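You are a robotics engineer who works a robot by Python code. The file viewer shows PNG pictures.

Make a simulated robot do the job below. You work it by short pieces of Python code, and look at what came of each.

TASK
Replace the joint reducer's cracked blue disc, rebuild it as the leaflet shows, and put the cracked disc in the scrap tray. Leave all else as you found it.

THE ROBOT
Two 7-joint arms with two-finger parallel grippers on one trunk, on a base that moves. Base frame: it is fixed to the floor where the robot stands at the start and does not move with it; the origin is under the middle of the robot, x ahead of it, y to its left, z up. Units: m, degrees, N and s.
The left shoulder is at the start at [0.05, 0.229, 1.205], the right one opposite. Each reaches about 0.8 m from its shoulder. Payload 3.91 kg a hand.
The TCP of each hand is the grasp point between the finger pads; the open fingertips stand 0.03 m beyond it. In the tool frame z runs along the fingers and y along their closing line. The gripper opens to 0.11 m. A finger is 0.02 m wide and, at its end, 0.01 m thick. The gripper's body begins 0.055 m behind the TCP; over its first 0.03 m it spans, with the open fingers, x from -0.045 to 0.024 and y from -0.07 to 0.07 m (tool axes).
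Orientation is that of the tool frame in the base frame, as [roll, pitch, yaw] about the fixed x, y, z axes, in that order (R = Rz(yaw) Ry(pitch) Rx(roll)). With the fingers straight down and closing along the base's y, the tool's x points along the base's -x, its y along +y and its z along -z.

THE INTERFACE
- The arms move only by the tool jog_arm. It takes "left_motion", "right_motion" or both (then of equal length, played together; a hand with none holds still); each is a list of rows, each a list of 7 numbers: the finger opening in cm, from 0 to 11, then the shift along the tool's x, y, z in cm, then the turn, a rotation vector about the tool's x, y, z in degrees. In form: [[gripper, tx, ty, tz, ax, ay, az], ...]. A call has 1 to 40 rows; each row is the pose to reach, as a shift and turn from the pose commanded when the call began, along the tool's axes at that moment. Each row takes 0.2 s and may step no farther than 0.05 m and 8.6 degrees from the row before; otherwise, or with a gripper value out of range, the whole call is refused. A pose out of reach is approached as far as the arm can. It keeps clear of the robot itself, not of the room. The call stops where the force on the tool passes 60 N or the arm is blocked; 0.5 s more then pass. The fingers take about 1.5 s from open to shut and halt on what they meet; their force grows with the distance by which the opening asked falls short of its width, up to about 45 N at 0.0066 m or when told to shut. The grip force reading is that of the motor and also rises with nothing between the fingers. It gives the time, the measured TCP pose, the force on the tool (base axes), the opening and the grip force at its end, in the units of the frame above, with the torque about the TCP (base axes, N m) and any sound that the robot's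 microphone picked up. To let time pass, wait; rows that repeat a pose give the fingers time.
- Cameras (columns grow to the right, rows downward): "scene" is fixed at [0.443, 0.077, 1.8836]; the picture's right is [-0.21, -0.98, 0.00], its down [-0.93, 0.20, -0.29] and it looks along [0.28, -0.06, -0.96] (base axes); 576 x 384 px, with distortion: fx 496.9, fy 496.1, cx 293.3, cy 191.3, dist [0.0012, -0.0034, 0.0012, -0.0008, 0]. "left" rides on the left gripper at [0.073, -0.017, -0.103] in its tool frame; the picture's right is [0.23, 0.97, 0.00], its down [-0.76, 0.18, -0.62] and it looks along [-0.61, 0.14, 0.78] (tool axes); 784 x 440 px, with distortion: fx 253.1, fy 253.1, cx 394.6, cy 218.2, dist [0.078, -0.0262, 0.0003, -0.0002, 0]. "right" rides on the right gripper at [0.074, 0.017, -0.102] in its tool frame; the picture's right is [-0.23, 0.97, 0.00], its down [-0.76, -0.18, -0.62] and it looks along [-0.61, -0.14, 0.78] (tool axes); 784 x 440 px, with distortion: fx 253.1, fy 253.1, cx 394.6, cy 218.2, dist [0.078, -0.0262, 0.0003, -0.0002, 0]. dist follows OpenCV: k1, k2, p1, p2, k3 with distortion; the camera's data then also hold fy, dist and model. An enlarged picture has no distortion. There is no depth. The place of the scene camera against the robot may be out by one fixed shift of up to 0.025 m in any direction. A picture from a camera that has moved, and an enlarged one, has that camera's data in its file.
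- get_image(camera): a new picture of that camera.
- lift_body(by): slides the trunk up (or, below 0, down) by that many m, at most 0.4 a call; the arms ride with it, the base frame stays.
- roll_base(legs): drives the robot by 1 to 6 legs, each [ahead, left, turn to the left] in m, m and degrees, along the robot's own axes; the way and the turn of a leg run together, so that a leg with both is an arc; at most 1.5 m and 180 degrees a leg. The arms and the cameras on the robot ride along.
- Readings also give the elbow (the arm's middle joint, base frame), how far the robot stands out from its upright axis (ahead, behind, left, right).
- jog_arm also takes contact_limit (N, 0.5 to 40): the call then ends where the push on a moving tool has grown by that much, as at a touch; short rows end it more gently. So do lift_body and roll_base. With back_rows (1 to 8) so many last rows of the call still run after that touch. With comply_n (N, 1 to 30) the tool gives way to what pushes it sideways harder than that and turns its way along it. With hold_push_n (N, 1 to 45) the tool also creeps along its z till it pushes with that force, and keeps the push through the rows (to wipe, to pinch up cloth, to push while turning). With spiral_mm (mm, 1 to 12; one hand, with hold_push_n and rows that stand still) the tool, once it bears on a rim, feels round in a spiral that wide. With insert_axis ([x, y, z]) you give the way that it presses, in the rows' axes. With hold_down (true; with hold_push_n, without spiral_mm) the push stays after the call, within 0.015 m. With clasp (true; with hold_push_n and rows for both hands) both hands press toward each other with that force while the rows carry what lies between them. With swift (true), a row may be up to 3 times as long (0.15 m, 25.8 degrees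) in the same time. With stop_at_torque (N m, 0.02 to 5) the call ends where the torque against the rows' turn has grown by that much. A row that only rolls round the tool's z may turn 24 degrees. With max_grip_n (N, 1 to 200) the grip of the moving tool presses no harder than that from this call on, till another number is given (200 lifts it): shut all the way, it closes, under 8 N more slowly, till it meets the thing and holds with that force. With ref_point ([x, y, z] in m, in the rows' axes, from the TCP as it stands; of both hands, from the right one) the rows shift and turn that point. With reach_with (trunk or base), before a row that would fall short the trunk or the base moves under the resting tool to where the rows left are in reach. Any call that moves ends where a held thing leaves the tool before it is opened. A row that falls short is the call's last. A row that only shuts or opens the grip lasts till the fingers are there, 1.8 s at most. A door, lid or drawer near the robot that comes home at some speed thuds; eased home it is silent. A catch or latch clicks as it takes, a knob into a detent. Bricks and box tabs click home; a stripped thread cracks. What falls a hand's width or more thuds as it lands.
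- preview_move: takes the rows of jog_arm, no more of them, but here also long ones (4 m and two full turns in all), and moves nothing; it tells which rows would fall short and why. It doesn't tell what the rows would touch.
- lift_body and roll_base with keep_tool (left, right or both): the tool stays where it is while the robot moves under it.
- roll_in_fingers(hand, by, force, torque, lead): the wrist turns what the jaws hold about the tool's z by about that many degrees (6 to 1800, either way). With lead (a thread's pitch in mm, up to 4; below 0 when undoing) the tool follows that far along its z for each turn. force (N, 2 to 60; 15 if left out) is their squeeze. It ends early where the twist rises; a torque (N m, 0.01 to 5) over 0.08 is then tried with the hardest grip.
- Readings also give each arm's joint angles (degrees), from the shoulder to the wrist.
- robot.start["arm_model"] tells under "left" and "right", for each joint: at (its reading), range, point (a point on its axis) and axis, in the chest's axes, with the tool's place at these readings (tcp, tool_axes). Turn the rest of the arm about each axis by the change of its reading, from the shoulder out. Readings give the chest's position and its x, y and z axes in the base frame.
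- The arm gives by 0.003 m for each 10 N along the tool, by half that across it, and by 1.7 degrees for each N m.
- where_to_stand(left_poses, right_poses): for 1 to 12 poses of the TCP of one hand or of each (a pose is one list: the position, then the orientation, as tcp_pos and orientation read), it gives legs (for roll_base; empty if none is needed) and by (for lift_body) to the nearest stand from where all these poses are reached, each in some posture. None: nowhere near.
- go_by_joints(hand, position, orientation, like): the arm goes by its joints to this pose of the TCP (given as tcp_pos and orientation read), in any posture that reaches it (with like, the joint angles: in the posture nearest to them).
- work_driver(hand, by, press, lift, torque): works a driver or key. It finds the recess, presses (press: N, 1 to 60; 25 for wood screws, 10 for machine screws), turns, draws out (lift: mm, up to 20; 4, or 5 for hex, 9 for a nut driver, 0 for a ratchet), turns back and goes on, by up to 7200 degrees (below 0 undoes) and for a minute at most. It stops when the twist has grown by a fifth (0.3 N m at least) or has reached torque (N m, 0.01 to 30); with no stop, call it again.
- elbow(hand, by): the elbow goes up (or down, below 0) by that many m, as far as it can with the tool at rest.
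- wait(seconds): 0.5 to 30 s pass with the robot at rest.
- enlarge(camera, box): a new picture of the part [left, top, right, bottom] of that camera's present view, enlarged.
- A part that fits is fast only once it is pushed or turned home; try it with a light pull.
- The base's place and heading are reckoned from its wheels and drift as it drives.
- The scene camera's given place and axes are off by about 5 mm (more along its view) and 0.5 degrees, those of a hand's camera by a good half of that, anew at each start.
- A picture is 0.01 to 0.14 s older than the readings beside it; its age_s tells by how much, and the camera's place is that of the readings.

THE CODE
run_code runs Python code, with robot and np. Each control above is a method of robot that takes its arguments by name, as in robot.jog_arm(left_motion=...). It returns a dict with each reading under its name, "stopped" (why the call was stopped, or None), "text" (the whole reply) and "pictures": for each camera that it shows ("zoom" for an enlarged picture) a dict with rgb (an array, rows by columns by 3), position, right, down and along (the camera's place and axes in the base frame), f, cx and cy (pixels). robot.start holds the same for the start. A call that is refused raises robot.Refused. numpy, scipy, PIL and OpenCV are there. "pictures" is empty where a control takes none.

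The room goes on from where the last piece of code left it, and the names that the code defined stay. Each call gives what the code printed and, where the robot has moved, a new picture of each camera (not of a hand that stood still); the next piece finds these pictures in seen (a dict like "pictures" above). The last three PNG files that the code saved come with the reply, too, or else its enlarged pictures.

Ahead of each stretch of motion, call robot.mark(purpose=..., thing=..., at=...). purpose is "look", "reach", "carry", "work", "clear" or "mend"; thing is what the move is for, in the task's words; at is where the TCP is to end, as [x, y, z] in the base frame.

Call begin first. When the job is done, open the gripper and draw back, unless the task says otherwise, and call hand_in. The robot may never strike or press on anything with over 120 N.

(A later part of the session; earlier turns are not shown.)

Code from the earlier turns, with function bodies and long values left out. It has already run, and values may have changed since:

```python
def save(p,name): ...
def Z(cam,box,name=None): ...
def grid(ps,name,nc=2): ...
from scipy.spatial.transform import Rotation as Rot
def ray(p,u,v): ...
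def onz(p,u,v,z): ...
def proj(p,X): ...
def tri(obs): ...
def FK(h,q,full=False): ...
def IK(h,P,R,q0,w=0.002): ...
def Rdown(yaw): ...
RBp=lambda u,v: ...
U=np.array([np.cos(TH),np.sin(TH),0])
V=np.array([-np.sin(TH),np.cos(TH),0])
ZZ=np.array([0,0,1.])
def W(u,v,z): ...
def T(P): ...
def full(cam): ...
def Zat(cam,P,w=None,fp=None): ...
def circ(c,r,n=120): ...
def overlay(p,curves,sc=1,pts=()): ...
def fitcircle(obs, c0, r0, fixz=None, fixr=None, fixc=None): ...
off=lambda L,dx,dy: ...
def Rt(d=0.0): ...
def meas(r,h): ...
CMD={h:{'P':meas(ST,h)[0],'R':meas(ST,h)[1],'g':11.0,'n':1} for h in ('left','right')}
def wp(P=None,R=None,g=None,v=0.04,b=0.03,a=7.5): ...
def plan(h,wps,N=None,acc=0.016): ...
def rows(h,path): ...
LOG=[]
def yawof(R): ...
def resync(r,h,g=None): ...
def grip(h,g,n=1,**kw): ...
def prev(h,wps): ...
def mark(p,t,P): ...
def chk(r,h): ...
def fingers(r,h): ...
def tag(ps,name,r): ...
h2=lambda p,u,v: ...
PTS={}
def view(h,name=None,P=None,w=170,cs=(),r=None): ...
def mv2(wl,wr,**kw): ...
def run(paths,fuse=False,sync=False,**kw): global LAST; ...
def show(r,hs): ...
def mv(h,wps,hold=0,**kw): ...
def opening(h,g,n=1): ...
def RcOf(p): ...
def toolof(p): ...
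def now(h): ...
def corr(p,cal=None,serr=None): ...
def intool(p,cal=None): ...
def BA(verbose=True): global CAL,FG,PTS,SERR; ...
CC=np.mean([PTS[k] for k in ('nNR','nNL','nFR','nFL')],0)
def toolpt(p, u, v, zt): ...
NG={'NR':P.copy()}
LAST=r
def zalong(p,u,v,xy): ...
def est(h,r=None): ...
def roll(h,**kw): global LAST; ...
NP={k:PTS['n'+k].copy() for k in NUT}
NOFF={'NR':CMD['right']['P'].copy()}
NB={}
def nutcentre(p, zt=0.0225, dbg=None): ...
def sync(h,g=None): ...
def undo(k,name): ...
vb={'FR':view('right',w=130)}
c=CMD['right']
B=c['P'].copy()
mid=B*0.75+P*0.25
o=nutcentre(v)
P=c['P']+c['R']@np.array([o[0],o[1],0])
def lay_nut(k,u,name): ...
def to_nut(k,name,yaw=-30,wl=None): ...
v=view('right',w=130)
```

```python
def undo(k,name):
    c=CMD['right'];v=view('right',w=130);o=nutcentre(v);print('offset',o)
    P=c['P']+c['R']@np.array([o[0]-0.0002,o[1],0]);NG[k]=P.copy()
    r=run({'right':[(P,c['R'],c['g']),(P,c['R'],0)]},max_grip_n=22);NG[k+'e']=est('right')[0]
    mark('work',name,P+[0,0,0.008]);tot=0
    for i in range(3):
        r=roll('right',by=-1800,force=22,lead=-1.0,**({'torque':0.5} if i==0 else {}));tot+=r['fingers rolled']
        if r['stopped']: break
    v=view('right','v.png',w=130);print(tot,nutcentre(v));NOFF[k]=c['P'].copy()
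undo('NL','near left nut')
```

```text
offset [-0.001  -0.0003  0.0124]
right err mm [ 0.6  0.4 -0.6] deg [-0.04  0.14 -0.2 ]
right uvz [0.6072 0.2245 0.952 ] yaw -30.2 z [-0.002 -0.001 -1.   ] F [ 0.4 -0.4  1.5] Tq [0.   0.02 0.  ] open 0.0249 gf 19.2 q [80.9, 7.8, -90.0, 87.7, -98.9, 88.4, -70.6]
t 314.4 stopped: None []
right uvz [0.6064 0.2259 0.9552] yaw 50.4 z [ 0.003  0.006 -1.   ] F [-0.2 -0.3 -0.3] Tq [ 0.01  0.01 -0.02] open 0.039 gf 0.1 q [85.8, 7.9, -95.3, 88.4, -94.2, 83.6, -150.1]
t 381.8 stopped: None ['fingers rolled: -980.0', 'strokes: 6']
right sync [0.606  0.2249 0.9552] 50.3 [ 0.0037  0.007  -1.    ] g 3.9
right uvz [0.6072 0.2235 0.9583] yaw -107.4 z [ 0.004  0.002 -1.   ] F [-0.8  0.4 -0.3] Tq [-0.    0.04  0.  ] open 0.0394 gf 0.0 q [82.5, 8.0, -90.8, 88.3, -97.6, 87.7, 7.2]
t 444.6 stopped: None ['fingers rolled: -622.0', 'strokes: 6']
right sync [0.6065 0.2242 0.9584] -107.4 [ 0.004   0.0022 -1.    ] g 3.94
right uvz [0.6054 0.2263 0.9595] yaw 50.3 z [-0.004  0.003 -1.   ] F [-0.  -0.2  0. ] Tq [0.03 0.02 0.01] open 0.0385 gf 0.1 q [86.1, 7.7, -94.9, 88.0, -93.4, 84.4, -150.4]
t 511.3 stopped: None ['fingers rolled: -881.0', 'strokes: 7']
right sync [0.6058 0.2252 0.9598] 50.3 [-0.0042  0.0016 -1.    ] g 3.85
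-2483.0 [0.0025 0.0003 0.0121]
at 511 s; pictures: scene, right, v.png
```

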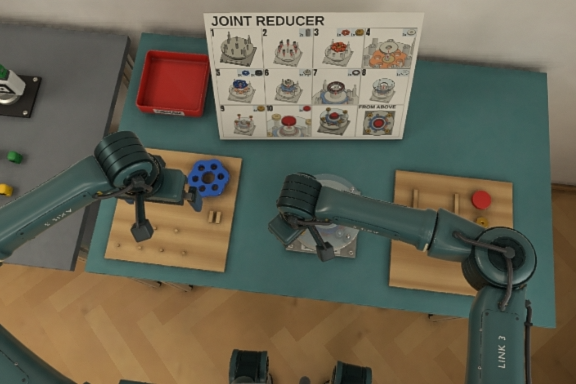

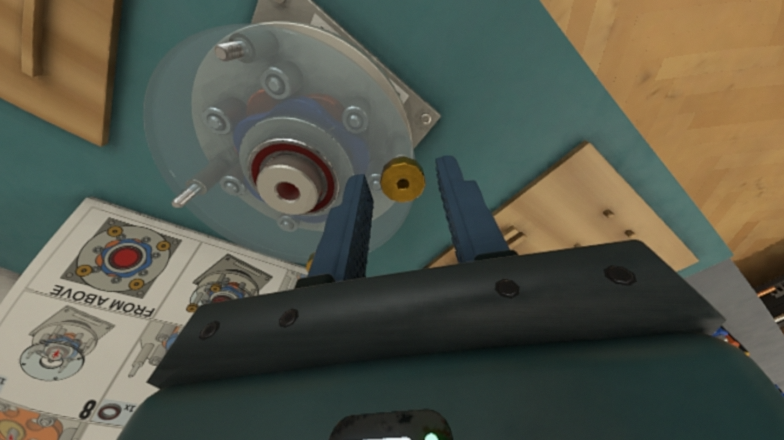

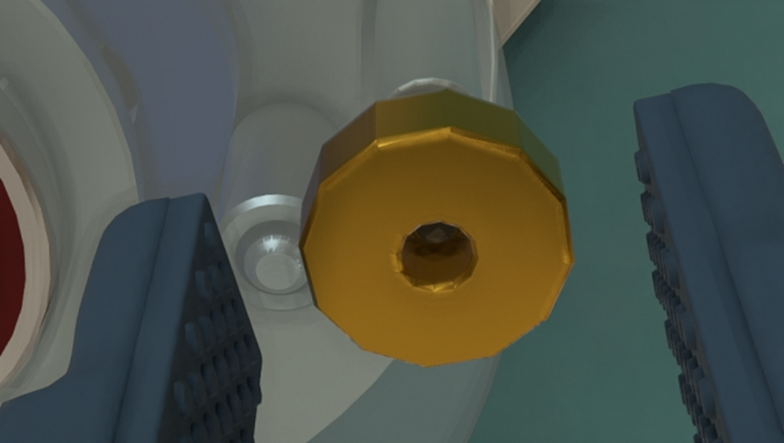

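```python
z=Zat('left',PTS['nNL'],70,None);save(z,'v.png')
print(T(zalong(corr(v),438,257,PTS['nNL'])),T(PTS['nNL']))
for rr in LOG[-3:]: print(rr['text'].split('\n')[-3:])
```

```text
[0.6047 0.2242 0.9273] [0.6053 0.2249 0.9279]
['chest axes: [[0.9415, -0.337, 0.0], [0.337, 0.9415, 0.0], [0.0, 0.0, 1.0]]', 'fingers rolled: -980.0', 'strokes: 6']
['chest axes: [[0.9415, -0.337, 0.0], [0.337, 0.9415, 0.0], [0.0, 0.0, 1.0]]', 'fingers rolled: -622.0', 'strokes: 6']
['chest axes: [[0.9415, -0.337, 0.0], [0.337, 0.9415, 0.0], [0.0, 0.0, 1.0]]', 'fingers rolled: -881.0', 'strokes: 7']
at 511 s; pictures: v.png
```

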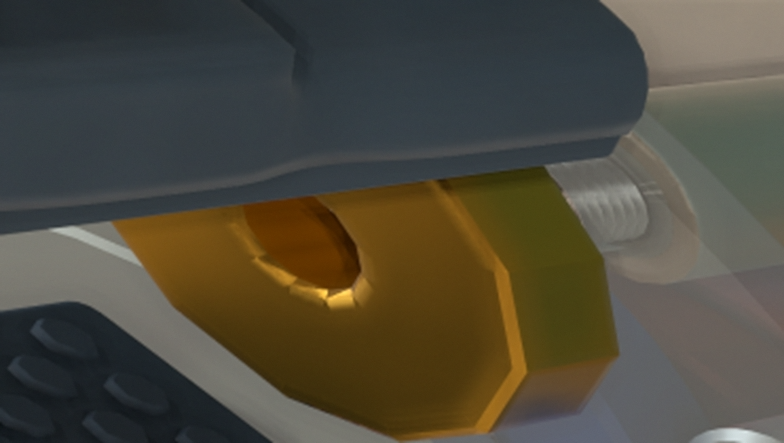

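```python
X,e=tri([(corr(v),438,257),(corr(z),298,235)]);print(T(X),e)
Pt,Rn=toolof(v);zt=Pt[2]-X[2];o=nutcentre(v,zt);print(zt,o)
c=CMD['right'];P=c['P']+c['R']@np.array([o[0],o[1],zt-0.0222])
mark('work','near left nut',P+[0,0,0.014])
r=run({'right':[(P,Rt(50),c['g']),(P,Rt(50),0)]},max_grip_n=22)
r=mv('right',[wp(P+[0,0,0.014],v=0.003)],contact_limit=6)
v=view('right','v.png',w=130);print(nutcentre(v))
```

```text
[0.6045 0.2256 0.9327] [np.float64(0.002162165943495267), np.float64(0.002162165943495319)]
0.019460573893931632 [0.0009 0.     0.012 ]
right err mm [0.4 0.3 1.1] deg [ 0.05  0.22 -0.1 ]
right uvz [0.6056 0.2248 0.9636] yaw 49.9 z [-0.004  0.001 -1.   ] F [ 0.5  0.1 -0.1] Tq [-0.01 -0.03 -0.03] open 0.0244 gf 20.8 q [86.4, 7.8, -94.7, 88.3, -93.2, 84.7, -149.8]
t 512.4 stopped: None []
right cmd after stop [0.6052 0.2245 0.9656]
right err mm [-0.9  0.6  0. ] deg [ 0.06  0.08 -0.1 ]
right uvz [0.6042 0.2251 0.9656] yaw 49.9 z [-0.001  0.001 -1.   ] F [ 0.1  0.3 -0.5] Tq [ 0.   -0.04 -0.03] open 0.0075 gf 0.1 q [86.7, 8.0, -94.5, 88.9, -93.0, 85.0, -149.4]
t 513.5 stopped: stopped in row 3 (right hand): the held thing left the tool; the commanded pose is now the measured one []
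[-1.0155 11.9279  0.0125]
at 514 s; pictures: scene, right, v.png
```

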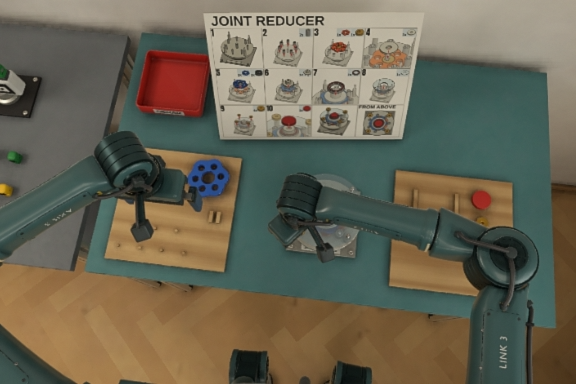

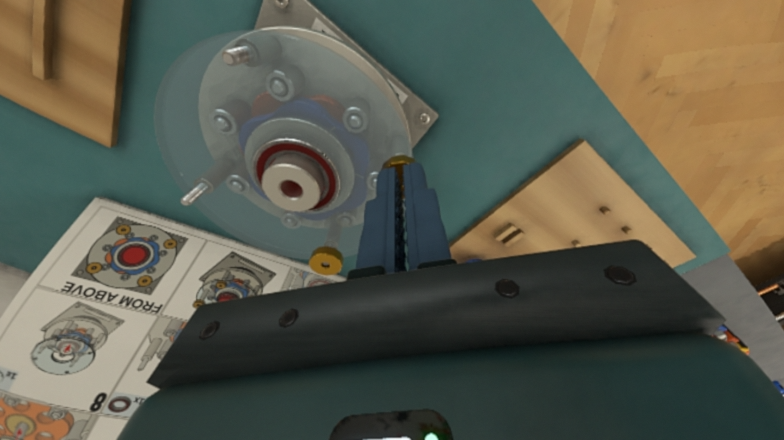

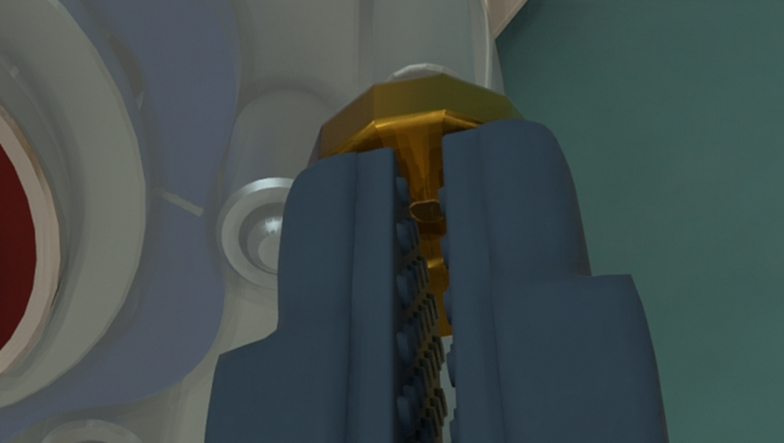

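```python
print(T(zalong(corr(z),298,235,PTS['nNL'])))
sync('right',g=0)
c=CMD['right'];P=np.r_[c['P'][:2],0.9562];mark('mend','near left nut',P)
r=run({'right':[(c['P'],Rt(50),3.8)]})
r=mv('right',[wp(P,Rt(50),v=0.005)])
vv=view('right','v.png',w=130);print(nutcentre(vv),T(est('right')[0]))
```

```text
[0.6063 0.2253 0.9339]
right sync [0.6039 0.2238 0.9661] 49.9 [-0.0008  0.0012 -1.    ] g 0
right err mm [ 0.3  1.3 -0.6] deg [ 0.06  0.08 -0.1 ]
right uvz [0.6042 0.2251 0.9655] yaw 49.9 z [-0.001  0.001 -1.   ] F [ 0.1 -0.1 -0.9] Tq [-0.02  0.02 -0.02] open 0.0381 gf 0.1 q [86.7, 8.0, -94.5, 88.9, -93.0, 85.0, -149.4]
t 514.2 stopped: None []
right err mm [-0.1  0.6  1.3] deg [ 0.13  0.15 -0.1 ]
right uvz [0.6038 0.2244 0.9575] yaw 49.9 z [-0.003  0.002 -1.   ] F [0.3 0.2 0.4] Tq [-0.03 -0.02 -0.02] open 0.0381 gf 0.1 q [86.0, 7.9, -95.1, 88.6, -93.7, 84.2, -149.5]
t 515.1 stopped: None []
[-0.0004 -0.0008  0.0123] [0.6042 0.2241 0.9578]
at 515 s; pictures: scene, right, v.png
```

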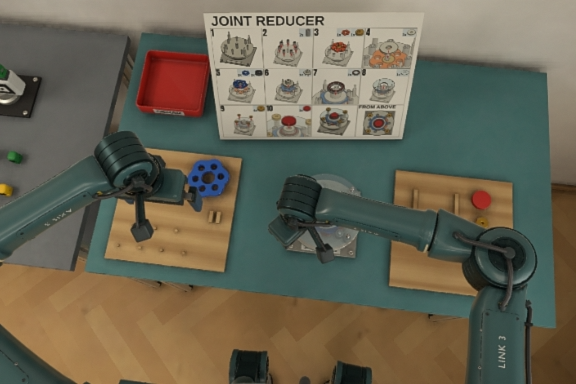

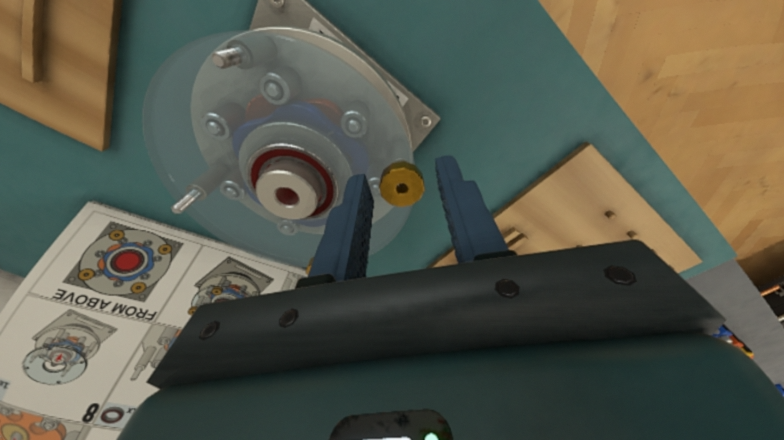

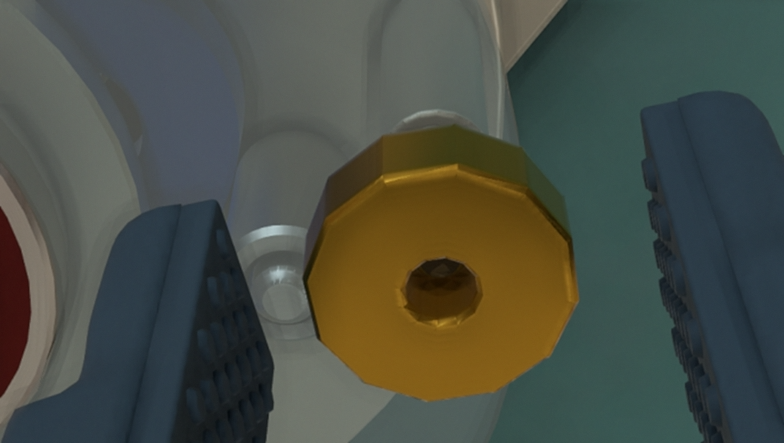

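```python
o=nutcentre(vv,0.0235);P=c['P']+c['R']@np.array([o[0],o[1],0.001])
mark('work','near left nut',P+[0,0,0.006])
r=run({'right':[(P,Rt(50),c['g']),(P,Rt(50),0)]},max_grip_n=22)
r=roll('right',by=-600,force=22,lead=-0.8)
vv=view('right','v.png',w=130);print(nutcentre(vv))
```

```text
right err mm [ 0.4 -0.1 -0.2] deg [ 0.06  0.08 -0.2 ]
right uvz [0.6056 0.2239 0.955 ] yaw 49.8 z [-0.001  0.001 -1.   ] F [1.  0.5 0. ] Tq [-0.01 -0.03 -0.01] open 0.0245 gf 20.6 q [85.8, 7.7, -95.3, 88.0, -93.9, 84.0, -149.8]
t 516.4 stopped: None []
right uvz [0.6054 0.226  0.9566] yaw -173.4 z [ 0.001 -0.005 -1.   ] F [-0.2 -0.1 -0.8] Tq [-0.03 -0.02  0.02] open 0.0387 gf 0.0 q [80.7, 7.5, -89.1, 87.7, -99.2, 89.7, 72.9]
t 579.5 stopped: None ['fingers rolled: -319.0', 'strokes: 7']
right sync [0.6059 0.2254 0.9566] -173.4 [-0.0004 -0.005  -1.    ] g 3.8699999999999997
[0.     0.0001 0.0124]
at 580 s; pictures: scene, right, v.png
```

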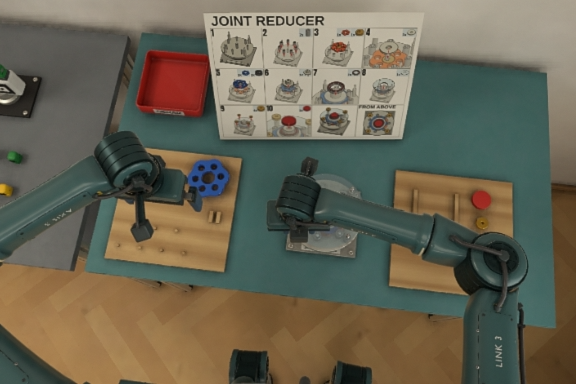

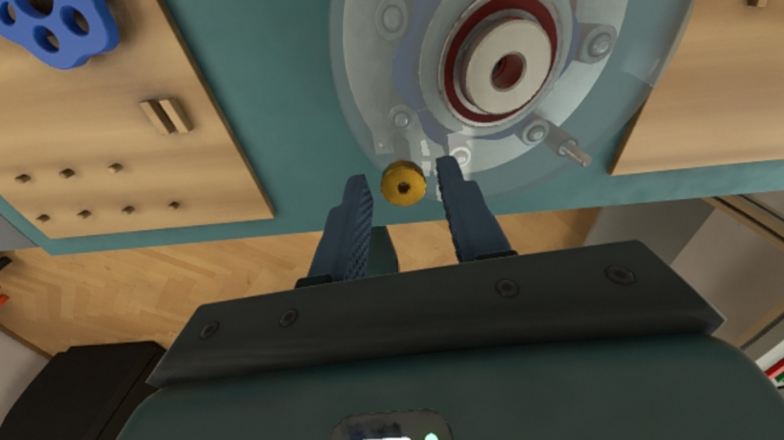

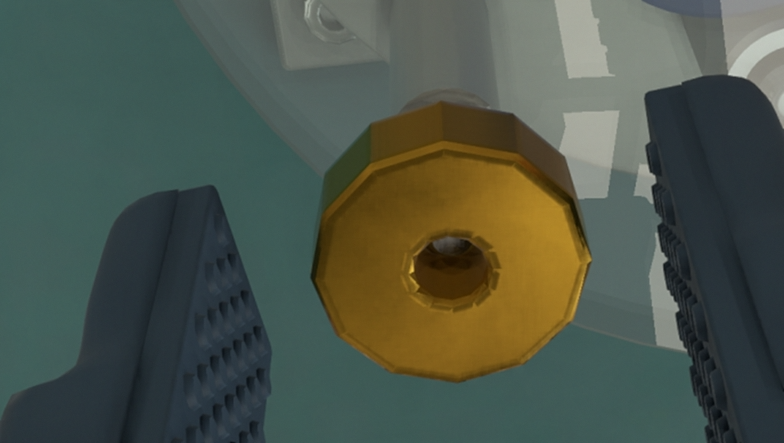

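```python
c=CMD['right'];P=c['P']-[0,0,0.0005];Rr=Rt(-173.4)
r=run({'right':[(P,Rr,0)]},max_grip_n=30)
r=mv('right',[wp(P+[0,0,0.012],v=0.002)],contact_limit=6)
vv=view('right','v.png',w=130);print(nutcentre(vv))
```

```text
right err mm [ 1.1 -0.5  0.2] deg [-0.01  0.1   0.1 ]
right uvz [0.607  0.2249 0.9563] yaw -173.3 z [-0.002 -0.    -1.   ] F [ 0.2 -0.8  0.1] Tq [-0.01 -0.   -0.01] open 0.0246 gf 18.0 q [80.6, 7.7, -89.0, 87.8, -99.3, 89.4, 72.8]
t 580.3 stopped: None []
right err mm [-1.2  1.8  0.1] deg [-0.01  0.1   0.1 ]
right uvz [0.6047 0.2271 0.9682] yaw -173.3 z [-0.002 -0.    -1.   ] F [-0.6  0.1 -0.2] Tq [0.02 0.01 0.03] open 0.0246 gf 26.0 q [81.6, 7.5, -88.1, 88.3, -98.2, 90.6, 73.2]
t 582.0 stopped: None []
[-0.0015 -0.      0.0117]
at 582 s; pictures: scene, right, v.png
```

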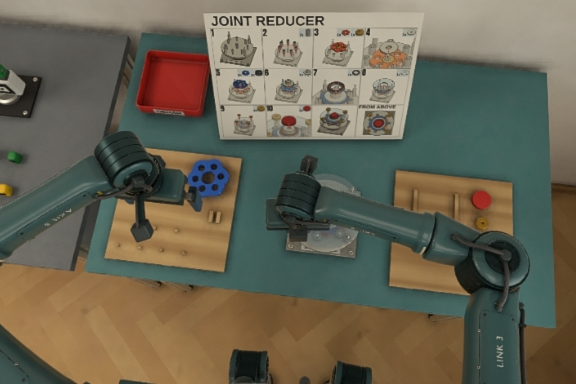

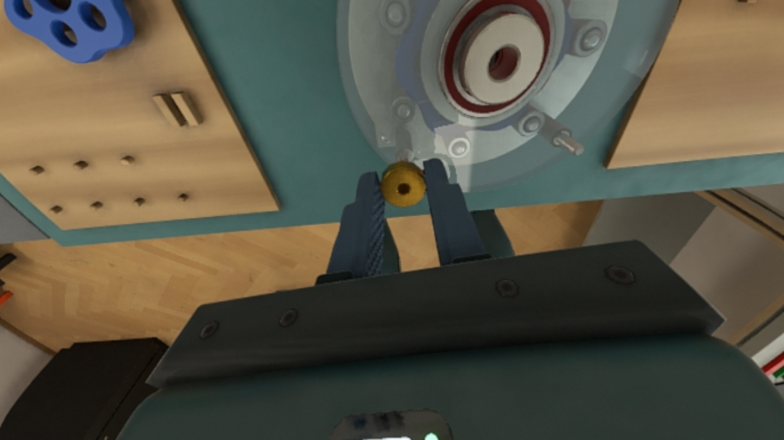

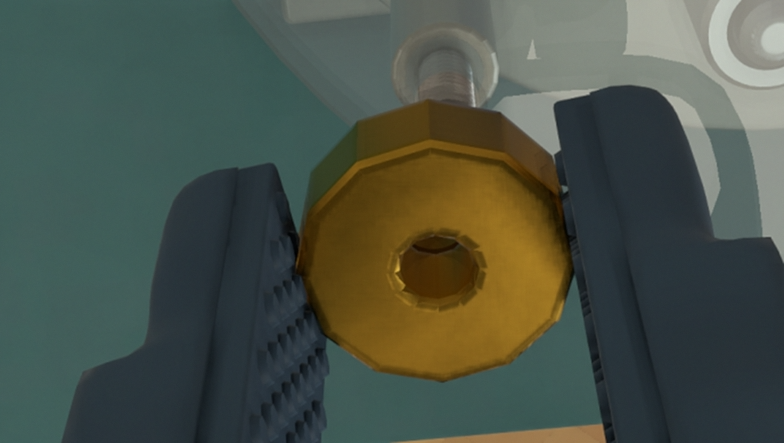

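```python
NOFF['NL']=W(0.6057,0.2250,0.956)
c=CMD['right'];P0=c['P'].copy();B=W(0.598,-0.165,0.865);mark('carry','near left nut',B)
mv('right',[wp(np.r_[P0[:2],0.995],Rt(-160),a=8.3),wp(B+[0,0,0.12],Rt(-40),b=0.06,a=8.3),wp(B+[0,0,0.010],Rt(-20))])
r=mv('right',[wp(B-[0,0,0.008],v=0.003)],contact_limit=3)
NB['NL']=c['P'].copy();vb['NL']=view('right',w=130);print('in hand',nutcentre(vb['NL']))
r=to_nut('FL','far left nut',yaw=-45)
vv=view('right',w=130);print(nutcentre(vv));grid([vb['NL'],vv],'v.png')
```

```text
right err mm [ 1.  -0.3 -1.8] deg [0.03 0.09 0.2 ]
right uvz [ 0.599  -0.1653  0.8732] yaw -19.8 z [-0.002  0.001 -1.   ] F [ 0.1  1.3 -0.4] Tq [0.04 0.   0.04] open 0.0246 gf 25.9 q [71.7, 66.2, -92.8, 101.2, -101.3, 72.4, -123.9]
t 587.0 stopped: None []
right cmd after stop [ 0.598  -0.165   0.8644]
right err mm [2.  1.3 0. ] deg [0.03 0.09 0.2 ]
right uvz [ 0.6    -0.1637  0.8644] yaw -19.8 z [-0.002  0.001 -1.   ] F [0.1 0.3 0.2] Tq [ 0.01 -0.03  0.02] open 0.0246 gf 24.9 q [70.5, 65.7, -93.1, 100.5, -102.1, 71.1, -123.8]
t 588.7 stopped: stopped in row 6 (right hand): the force on the tool changed by as much as was asked; the commanded pose now lies on the row's line, as far along as the tool got []
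in hand [-0.001  -0.      0.0122]
right err mm [ 2.   1.3 -0.1] deg [0.03 0.09 0.2 ]
right uvz [ 0.6    -0.1637  0.8643] yaw -19.8 z [-0.002  0.001 -1.   ] F [ 0.6 -1.5 -0.4] Tq [0.02 0.03 0.01] open 0.0407 gf 0.0 q [70.5, 65.7, -93.1, 100.5, -102.1, 71.1, -123.8]
t 589.2 stopped: None []
right err mm [0.6 1.4 0.1] deg [ 0.07 -0.21  0.4 ]
right uvz [0.7038 0.2262 0.9527] yaw -44.6 z [ 0.004  0.001 -1.   ] F [-0.2  0.3  0.5] Tq [ 0.    0.   -0.02] open 0.0407 gf 0.2 q [81.3, -0.2, -88.4, 59.8, -98.6, 86.9, -75.9]
t 593.4 stopped: None []
[ 0.0001 -0.0003  0.0124]
at 593 s; pictures: scene, right, v.png
```

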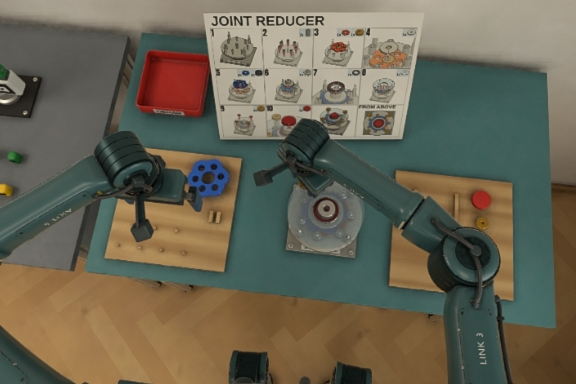

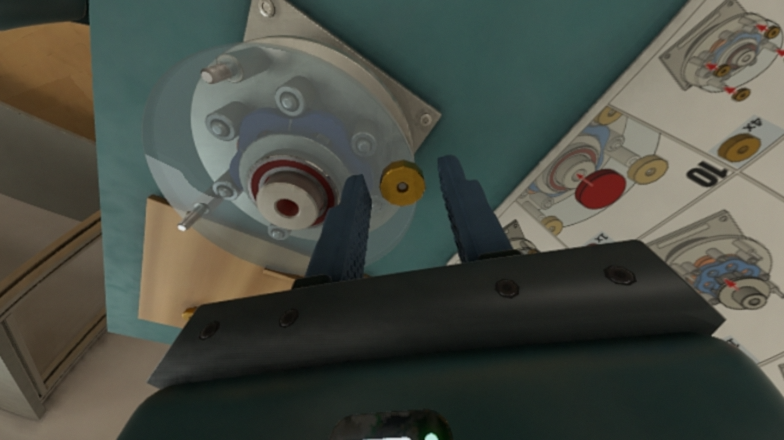

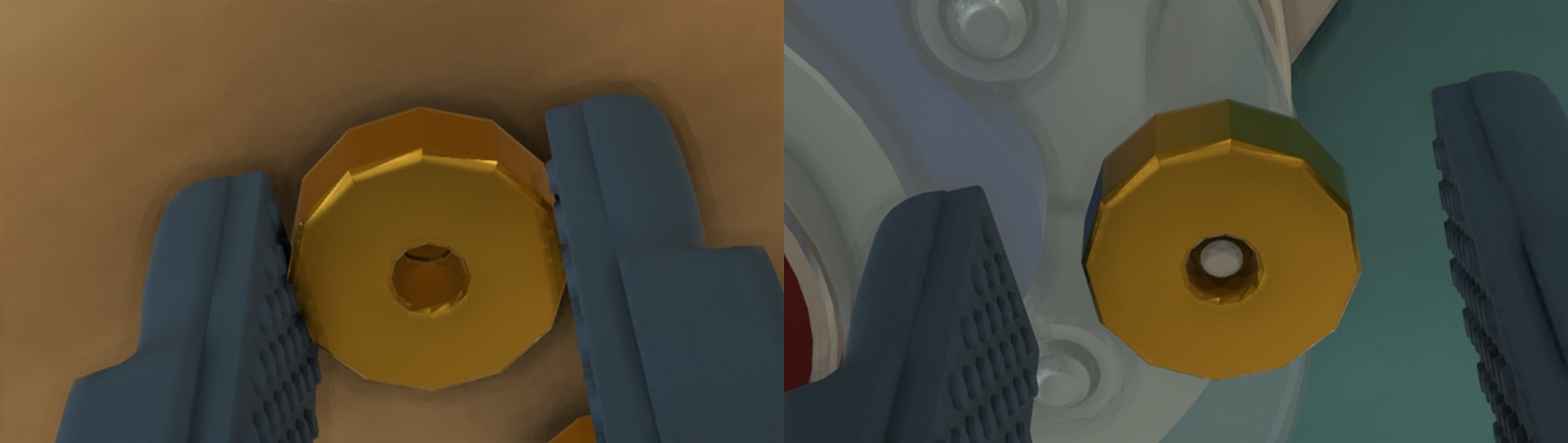

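```python
c=CMD['right'];o=nutcentre(vv);P=c['P']+c['R']@np.array([o[0],o[1],0.0003]);NG['FL']=P.copy()
r=run({'right':[(P,c['R'],c['g']),(P,c['R'],0)]},max_grip_n=22);NG['FLe']=est('right')[0]
mark('work','far left nut',P+[0,0,0.008]);tot=0
r=roll('right',by=-1560,force=22,lead=-1.0,torque=0.5);tot+=r['fingers rolled']
if not r['stopped']:
    r=roll('right',by=-1560-tot,force=22,lead=-1.0);tot+=r['fingers rolled']
vv=view('right',w=130);z=Zat('left',PTS['nFL'],70);grid([vv,z],'v.png');print(tot,nutcentre(vv))
```

```text
right err mm [0.4 1.5 0.2] deg [ 0.07 -0.21  0.4 ]
right uvz [0.7033 0.2261 0.9525] yaw -44.6 z [ 0.004  0.001 -1.   ] F [0.6 0.2 0.5] Tq [ 0.07 -0.04  0.  ] open 0.0245 gf 20.8 q [81.3, -0.2, -88.4, 59.9, -98.5, 86.9, -75.9]
t 594.7 stopped: None []
right uvz [0.7036 0.2242 0.9552] yaw 24.9 z [-0.013 -0.004 -1.   ] F [ 0.5 -0.2  0.7] Tq [ 0.03 -0.03 -0.01] open 0.0385 gf 0.1 q [84.9, -0.7, -94.2, 58.7, -91.7, 84.3, -145.9]
t 662.3 stopped: None ['fingers rolled: -970.0', 'strokes: 6']
right sync [0.7032 0.2242 0.9557] 24.8 [-0.0127 -0.0041 -0.9999] g 3.85
right uvz [0.7036 0.2241 0.9627] yaw -105.1 z [-0.018 -0.008 -1.   ] F [-0.3 -0.4 -0.6] Tq [ 0.02 -0.   -0.01] open 0.0247 gf 20.4 q [85.5, -1.0, -93.8, 58.3, -91.1, 85.3, -16.3]
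t 714.3 stopped: it has come off its thread and is still held ['fingers rolled: -590.0', 'strokes: 5']
right sync [0.7035 0.2253 0.9626] -105.1 [-0.0188 -0.0063 -0.9998] g 0.0
-1560.0 [0.0002 0.0004 0.0116]
at 714 s; pictures: scene, right, v.png
```

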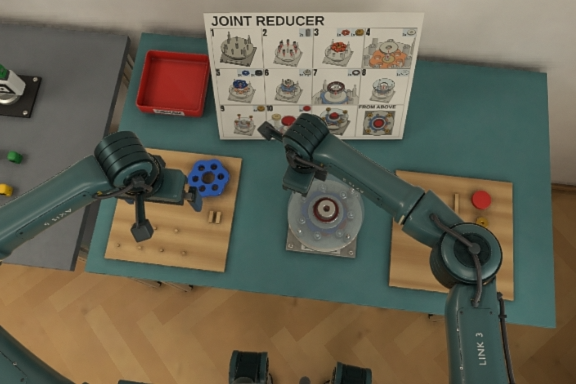

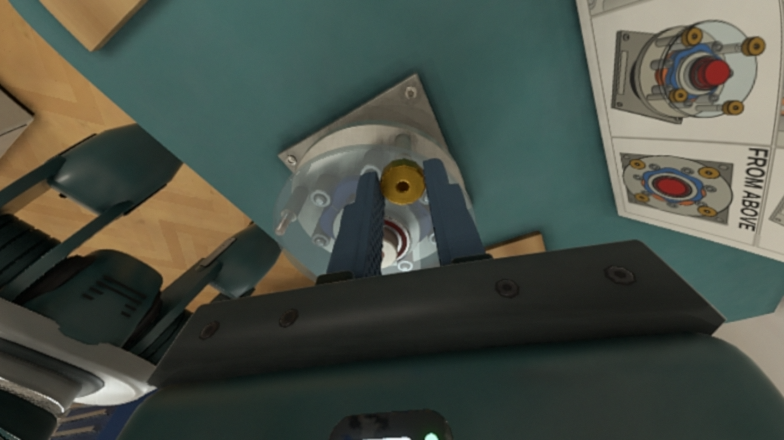

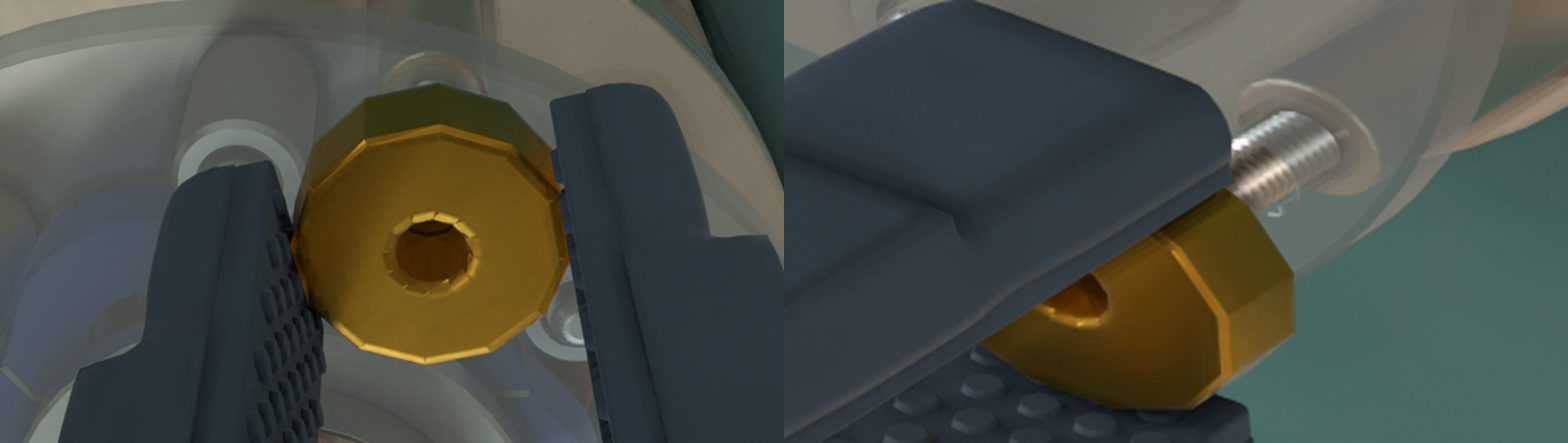

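```python
NOFF['FL']=c['P'].copy()
c=CMD['right'];assert c['g']==0;P0=c['P'].copy();B=W(0.555,-0.165,0.865);mark('carry','far left nut',B)
mv('right',[wp(np.r_[P0[:2],0.974],v=0.008,b=0.004),wp(np.r_[P0[:2],1.0],Rt(-98)),wp(B+[0,0,0.11],Rt(-25),b=0.06),wp(B+[0,0,0.010],Rt(-20))])
r=mv('right',[wp(B-[0,0,0.008],v=0.003)],contact_limit=3)
NB['FL']=c['P'].copy();vb['FL']=view('right',w=130);print('in hand',nutcentre(vb['FL']))
S4=Z('scene',[278,165,374,255],'s4.png');S4['cam']='scene'
L4=Z('left',[0,0,240,200],'l4.png');L4['cam']='left'
def Rside(phi,up):   # tool z level, pointing along table angle phi; y vertical
    z=U*np.cos(np.radians(phi))+V*np.sin(np.radians(phi));y=ZZ*up;return np.array([np.cross(y,z),y,z]).T
CH=np.array(LAST['chest position']);CA=np.array(LAST['chest axes']).T
CU,CV=T(CC)[:2]
for phi in (13,20,70,90,110):
  for up in (1,-1):
    R=Rside(phi,up);P=W(CU,CV,0.915)-R[:,2]*0.090
    best=[]
    for q0 in (LAST['right_joint angles'],[40,30,-40,100,0,60,0],[40,50,-60,90,-90,60,60],[30,30,-30,90,90,-60,0]):
        q,e=IK('right',CA.T@(P-CH),CA.T@R,q0,w=0.003)
        if e<0.05: best.append(q)
    for q in best[:2]:
        pts=FK('right',q,True)[2];print(phi,up,'x',T(R[:,0]).round(2),q.round(0),'elbow',T(CA@pts[3]+CH).round(3))
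```

```text
right err mm [-1.2  1.9 -0.2] deg [-0.09  0.03  0.  ]
right uvz [ 0.5538 -0.1631  0.8748] yaw -20.0 z [-0.001 -0.002 -1.   ] F [ 0.5 -0.  -0.5] Tq [-0.04  0.01  0.04] open 0.0247 gf 20.4 q [76.8, 72.5, -101.6, 111.1, -103.0, 69.1, -119.3]
t 718.3 stopped: None []
right cmd after stop [ 0.555  -0.165   0.8652]
right err mm [0.1 0.  0. ] deg [-0.09  0.03  0.  ]
right uvz [ 0.5551 -0.165   0.8652] yaw -20.0 z [-0.001 -0.002 -1.   ] F [-0.7 -0.1  0.6] Tq [-0.02 -0.03 -0.01] open 0.0247 gf 20.2 q [75.5, 71.7, -101.8, 109.8, -103.6, 67.8, -119.4]
t 720.0 stopped: stopped in row 6 (right hand): the force on the tool changed by as much as was asked; the commanded pose now lies on the row's line, as far along as the tool got []
in hand [0.0005 0.0002 0.0121]
13 1 x [-0.22  0.97 -0.  ] [  33.   31.  -95.  114.  -62.  -77. -172.] elbow [ 0.372 -0.182  0.973]
13 1 x [-0.22  0.97 -0.  ] [ -2.  23. -57. 114. 104.  46.  -6.] elbow [ 0.224 -0.143  0.914]
13 -1 x [ 0.22 -0.97  0.  ] [-17.  10. -39. 115. -83. -27. -12.] elbow [ 0.148 -0.077  0.908]
13 -1 x [ 0.22 -0.97  0.  ] [-13.  14. -44. 114. -81. -33. -10.] elbow [ 0.17  -0.101  0.907]
20 1 x [-0.34  0.94  0.  ] [  24.   37.  -84.  116.  -66.  -60. -172.] elbow [ 0.331 -0.209  0.969]
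20 1 x [-0.34  0.94  0.  ] [  3.  31. -61. 116. 108.  43.  -0.] elbow [ 0.25  -0.185  0.933]
20 -1 x [ 0.34 -0.94  0.  ] [-24.   2. -26. 116. -52.  -5. -46.] elbow [ 0.116 -0.042  0.916]
20 -1 x [ 0.34 -0.94  0.  ] [ -5.  26. -50. 116. -74. -34.  -5.] elbow [ 0.211 -0.16   0.921]
70 1 x [-0.94  0.34  0.  ] [ 52.  52. -94.  94.  27.  36. 119.] elbow [ 0.385 -0.272  1.077]
70 1 x [-0.94  0.34  0.  ] [ 26.  47. -57.  94. -16.  34. 150.] elbow [ 0.329 -0.257  1.01 ]
70 -1 x [ 0.94 -0.34  0.  ] [ 37.  51. -73.  94.   4.  33. -44.] elbow [ 0.354 -0.268  1.041]
70 -1 x [ 0.94 -0.34  0.  ] [ 21.  45. -50.  94. -25.  35. -23.] elbow [ 0.318 -0.249  0.997]
90 1 x [-1.  0.  0.] [ 60.  41. -97.  70.   5.  62. 143.] elbow [ 0.436 -0.229  1.079]
90 1 x [-1.  0.  0.] [ 39.  37. -59.  70. -28.  65. 162.] elbow [ 0.392 -0.215  1.012]
90 -1 x [ 1. -0.  0.] [ 51.  41. -81.  70.  -8.  62. -29.] elbow [ 0.417 -0.229  1.052]
90 -1 x [ 1. -0.  0.] [ 38.  37. -57.  70. -29.  65. -18.] elbow [ 0.391 -0.214  1.01 ]
110 1 x [-0.94 -0.34  0.  ] [ 52.  14. -49.  28. -47. 102. 160.] elbow [ 0.472 -0.105  1.029]
110 1 x [-0.94 -0.34  0.  ] [  48.   10.  -24.   28.  110. -108.  -17.] elbow [ 0.466 -0.086  1.016]
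110 -1 x [ 0.94  0.34 -0.  ] [ 56.  17. -68.  28. -30. 100. -24.] elbow [ 0.479 -0.114  1.043]
110 -1 x [ 0.94  0.34 -0.  ] [ 55.  17. -66.  28. -31. 100. -24.] elbow [ 0.478 -0.114  1.041]
at 720 s; pictures: scene, right, s4.png, l4.png
```

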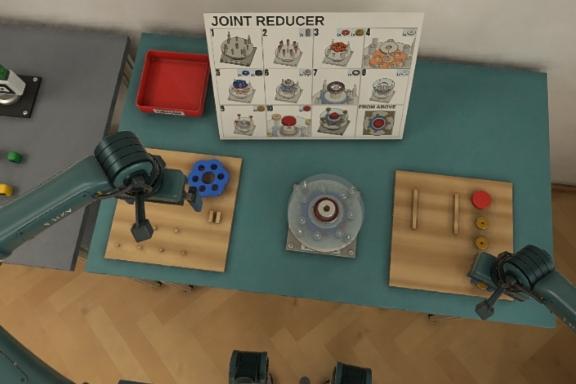

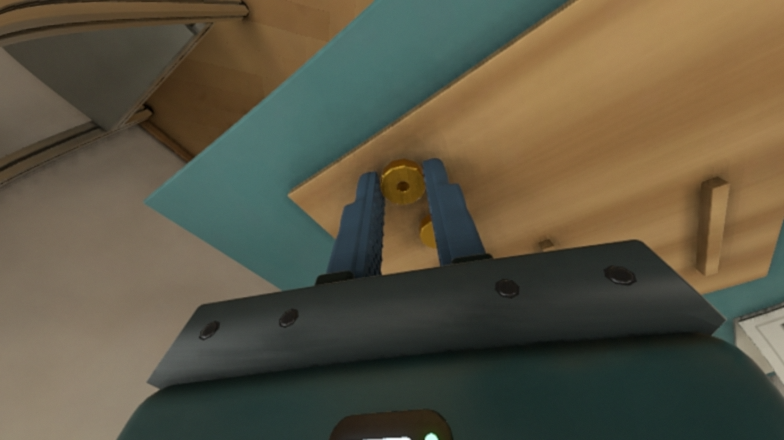

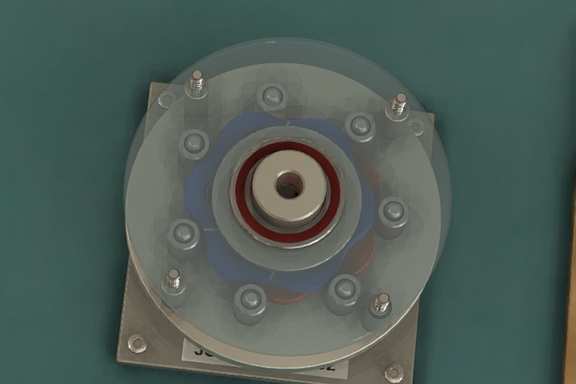

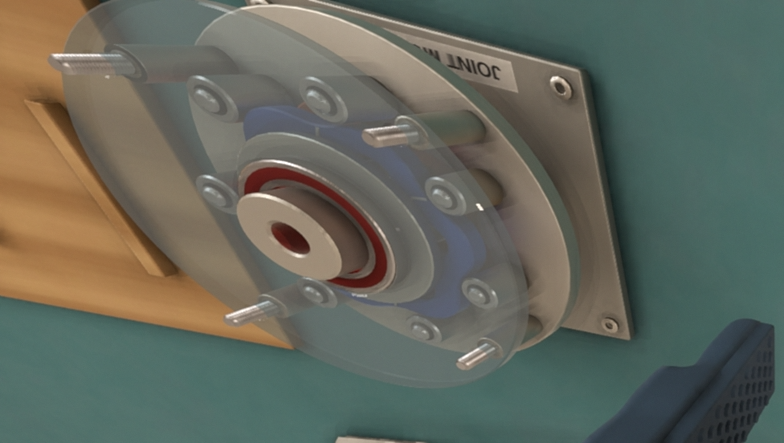

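```python
def box(P,R,x,y,z):
    cs=[]
    for zz_ in z:
        pts=np.array([[x[0],y[0],zz_],[x[1],y[0],zz_],[x[1],y[1],zz_],[x[0],y[1],zz_],[x[0],y[0],zz_]])
        cs.append(P+np.vstack([np.linspace(pts[i],pts[i+1],25) for i in range(4)])@R.T)
    return cs
a1=Z('scene',[70,115,220,245]);a1['cam']='scene';Pl,Rl=est('left');a2=Z('scene',[455,225,576,330]);a2['cam']='scene';Pr,Rr=est('right')
b1=Z('left',[0,0,130,100]);b1['cam']='left';b2=Z('left',[100,90,230,190]);b2['cam']='left'
cs=[circ([*CC[:2],zz_],0.0775,200) for zz_ in (0.9165,0.9115)]
grid([overlay(corr(a1),box(Pl,Rl,(-.045,.024),(-.07,.07),(-.055,-.085,-.12))),overlay(corr(a2),box(Pr,Rr,(-.045,.024),(-.07,.07),(-.055,-.085,-.12))),overlay(corr(b1),cs),overlay(corr(b2),cs)],'v.png')
```

```text
at 720 s; pictures: v.png
```

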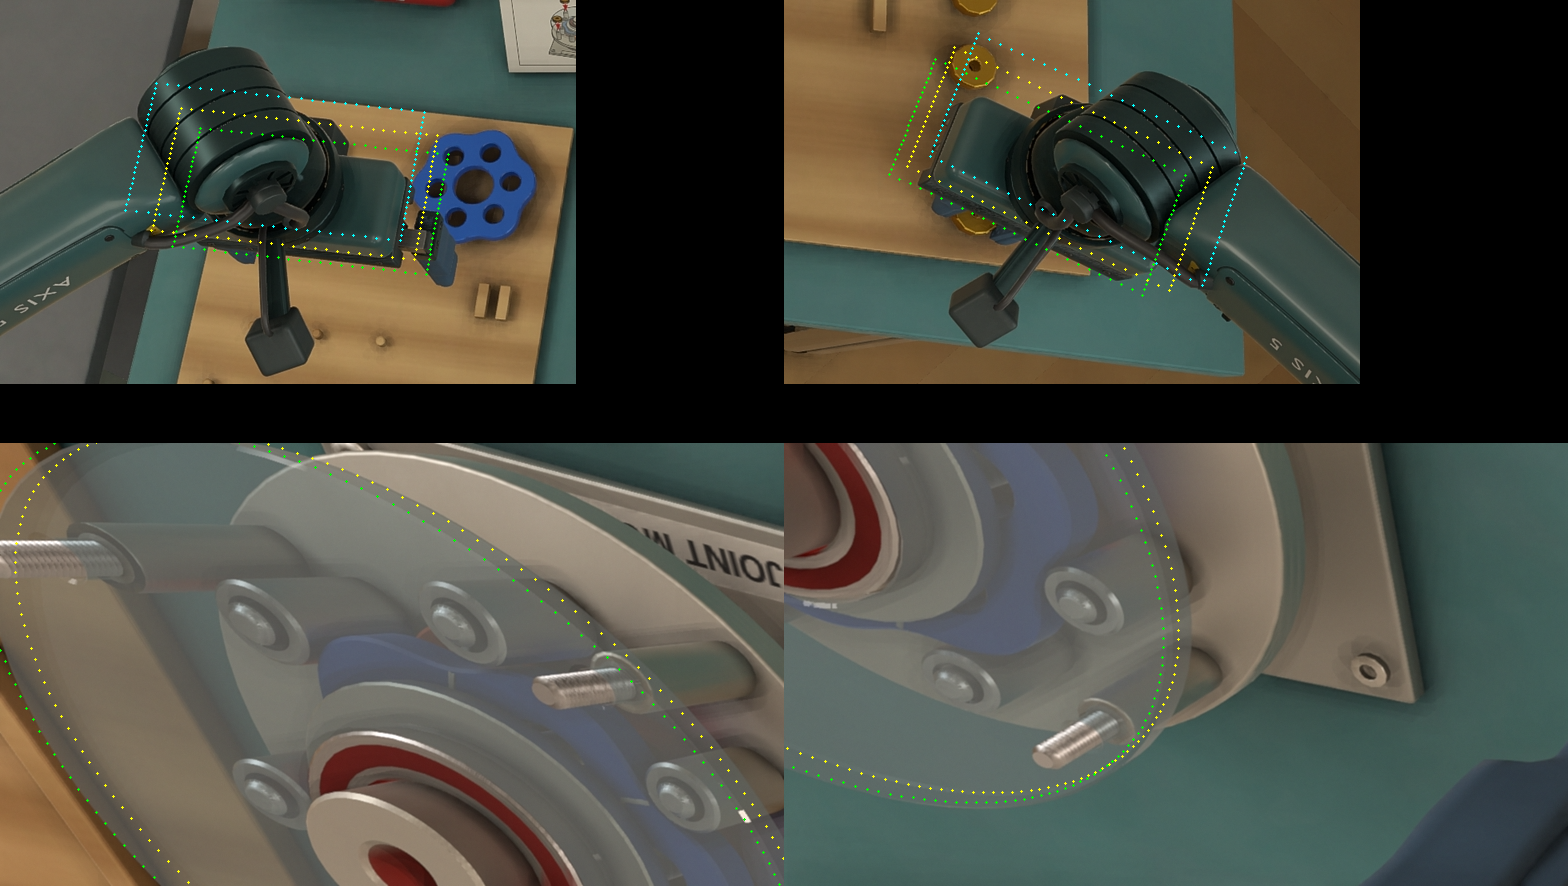

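```python
for nm,uv in [('top',(1047-784,758-443)),('cover top',(1086-784,733-443)),('shoulder',(1107-784,721-443))]: print(nm,T(zalong(corr(b2),*uv,PTS['nFL'])))
for nm,uv in [('top',(545,692-443)),('cover top',(605,684-443)),('shoulder',(623,682-443))]: print(nm,T(zalong(corr(b1),*uv,PTS['nNL'])))
for zc in (0.908,0.91,0.912,0.914,0.916):
    print(zc,[round(np.linalg.norm(onz(corr(p),u,v_,zc)[:2]-CC[:2]),4) for p,u,v_ in [(b2,1190-784,620-443),(b2,1170-784,500-443),(b2,1150-784,748-443),(b2,980-784,808-443),(b1,0,560-443),(b1,100,795-443),(b1,50,465-443),(b1,560,585-443)]])
PHI=71;RS=Rside(PHI,1);zs=RS[:,2]
c=CMD['right'];B=c['P'].copy()
PG=W(CU,CV,0.912)-zs*0.091
PRE=PG-zs*0.045
wl_=[wp(B+[0,0,0.06],g=4.0),wp(W(0.575,-0.09,1.0),Rot.from_matrix([Rt(-20),RS]).mean().as_matrix(),b=0.05),wp(PRE+[0,0,0.03]-zs*0.02,RS,b=0.02),wp(PRE)]
pp=plan('right',wl_);print(len(pp))
q=LAST['right_joint angles']
for P,R,g in pp:
    q,e=IK('right',CA.T@(P-CH),CA.T@R,q,w=0.01);print(T(P).round(3),q.round(0),round(e,3))
print(robot.preview_move(right_motion=rows('right',pp))['text'])
```

```text
top [0.704  0.2256 0.9275]
cover top [0.7038 0.2254 0.9151]
shoulder [0.7039 0.2255 0.9084]
top [0.606  0.2252 0.9275]
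cover top [0.6061 0.2252 0.9125]
shoulder [0.6061 0.2252 0.9077]
0.908 [np.float64(0.0778), np.float64(0.0792), np.float64(0.0796), np.float64(0.0843), np.float64(0.083), np.float64(0.0854), np.float64(0.0798), np.float64(0.0779)]
0.91 [np.float64(0.079), np.float64(0.0808), np.float64(0.0798), np.float64(0.083), np.float64(0.0811), np.float64(0.0826), np.float64(0.0787), np.float64(0.0792)]
0.912 [np.float64(0.0802), np.float64(0.0824), np.float64(0.0801), np.float64(0.0817), np.float64(0.0792), np.float64(0.0798), np.float64(0.0776), np.float64(0.0806)]
0.914 [np.float64(0.0815), np.float64(0.0839), np.float64(0.0804), np.float64(0.0805), np.float64(0.0774), np.float64(0.077), np.float64(0.0767), np.float64(0.082)]
0.916 [np.float64(0.0828), np.float64(0.0855), np.float64(0.0808), np.float64(0.0793), np.float64(0.0756), np.float64(0.0742), np.float64(0.0758), np.float64(0.0835)]
17
[ 0.555 -0.165  0.877] [  77.   73. -101.  111. -103.   69. -120.] 0.001
[ 0.555 -0.165  0.903] [  79.   74. -100.  113. -101.   73. -120.] 0.002
[ 0.557 -0.157  0.929] [  82.   76.  -97.  115.  -97.   74. -121.] 0.002
[ 0.56  -0.147  0.943] [  82.   79.  -96.  115.  -91.   70. -125.] 0.004
[ 0.563 -0.135  0.955] [  82.   81.  -95.  116.  -86.   65. -129.] 0.004
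[ 0.566 -0.123  0.967] [  81.   82.  -94.  116.  -79.   60. -133.] 0.005
[ 0.569 -0.111  0.977] [  80.   83.  -93.  116.  -73.   55. -138.] 0.006
[ 0.573 -0.098  0.983] [  79.   84.  -93.  115.  -65.   50. -144.] 0.007
[ 0.576 -0.084  0.986] [  77.   84.  -93.  115.  -57.   45. -152.] 0.01
[ 0.581 -0.066  0.985] [  73.   83.  -93.  114.  -47.   39. -161.] 0.013
[ 0.585 -0.047  0.979] [  60.   81.  -83.  113.  -37.   36. -172.] 0.076
[ 0.59  -0.028  0.97 ] [  21.   72.  -42.  110.  -43.   39. -172.] 0.136
[ 0.594 -0.009  0.96 ] [   7.   59.  -25.  107.  -50.   45. -172.] 0.041
[0.599 0.01  0.951] [   1.   44.  -14.  104.  -58.   53. -172.] 0.035
[0.603 0.027 0.94 ] [  -1.   23.   -0.   99.  -70.   68. -172.] 0.067
[0.608 0.042 0.921] [   1.   10.    8.   96.  -82.   78. -172.] 0.121
[0.61  0.048 0.912] [   2.    3.   13.   94.  -89.   84. -172.] 0.374
every row is in reach
at 720 s; pictures: scene
```

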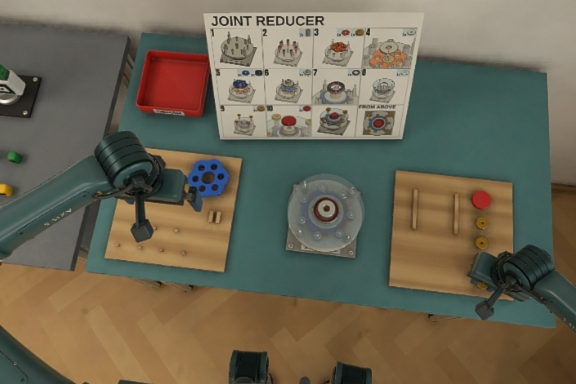

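```python
RS=Rside(PHI,-1);zs=RS[:,2];ZC=0.911
PG=W(CU,CV,ZC)-zs*0.091;PRE=PG-zs*0.04
def toCh(P,R): return CA.T@(P-CH),CA.T@R
def frCh(P,R): return CA@P+CH,CA@R
A_=B+[0,0,0.07];qa,e=IK('right',*toCh(A_,Rt(-20)),LAST['right_joint angles'],w=0.01)
B_=PRE-zs*0.02+[0,0,0.045];qb,e=IK('right',*toCh(B_,RS),[55,55,-92,97,20,34,-58],w=0.01);print(qa.round(),qb.round(),e)
def handpts(P,R,o=0.04):
    L=[[sx*.01,sy*(o/2+.012),.03] for sx in(1,-1) for sy in(1,-1)]+[[x,sy*.06,z_] for x in(-.045,.024) for sy in(1,-1) for z_ in(-.055,-.11)]+[[.095,.02,-.10],[.074,.04,-.1],[.074,-.005,-.09],[0,0,-.19]]
    return P+np.array(L)@R.T
ws=[wp(A_,g=4.0,b=0.03)]
for t in np.linspace(0,1,9)[1:]:
    q=qa+(qb-qa)*t;P,R=frCh(*FK('right',q));H=np.array([T(x) for x in handpts(P,R)]);print(T(P).round(3),T(R[:,2]).round(2),'minz',H[:,2].min().round(3),'maxv',H[:,1].max().round(3),'elbow',T(CA@FK('right',q,True)[2][3]+CH).round(2))
    ws.append(wp(P,R,g=4.0 if t<0.3 else 2.2,a=8.2))
ws[-1]=wp(B_,RS,a=8.2);ws.append(wp(PRE,v=0.025))
pp=plan('right',ws);print(len(pp));q=LAST['right_joint angles']
for P,R,g in pp:
    q,e=IK('right',*toCh(P,R),q,w=0.01)
print(q.round(),e)
pv=robot.preview_move(right_motion=rows('right',pp));print(pv['text'],list(pv.keys()))
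```

```text
[  83.   76.  -97.  115.  -98.   78. -121.] [ 55.  64. -94. 101.  21.  40. -53.] 0.0038097876577433405
[ 0.532 -0.117  0.923] [-0.14  0.24 -0.96] minz 0.888 maxv -0.069 elbow [ 0.32 -0.33  1.18]
[ 0.516 -0.072  0.924] [-0.23  0.47 -0.85] minz 0.889 maxv -0.031 elbow [ 0.33 -0.33  1.18]
[ 0.509 -0.032  0.934] [-0.27  0.67 -0.69] minz 0.905 maxv 0.008 elbow [ 0.33 -0.33  1.17]
[0.513 0.    0.948] [-0.25  0.83 -0.5 ] minz 0.919 maxv 0.036 elbow [ 0.34 -0.32  1.16]
[0.528 0.023 0.962] [-0.16  0.94 -0.32] minz 0.914 maxv 0.054 elbow [ 0.34 -0.32  1.15]
[0.55  0.035 0.97 ] [-0.02  0.99 -0.16] minz 0.905 maxv 0.069 elbow [ 0.35 -0.32  1.14]
[0.577 0.038 0.969] [ 0.15  0.99 -0.05] minz 0.899 maxv 0.072 elbow [ 0.35 -0.31  1.13]
[0.605 0.033 0.956] [0.33 0.95 0.  ] minz 0.896 maxv 0.065 elbow [ 0.35 -0.31  1.12]
28
[ 49.  57. -91.  94.  20.  41. -56.] 0.0012697855574206442
every row is in reach ['stopped', 'text', 'every row is in reach', 'pictures']
at 720 s; pictures: scene
```

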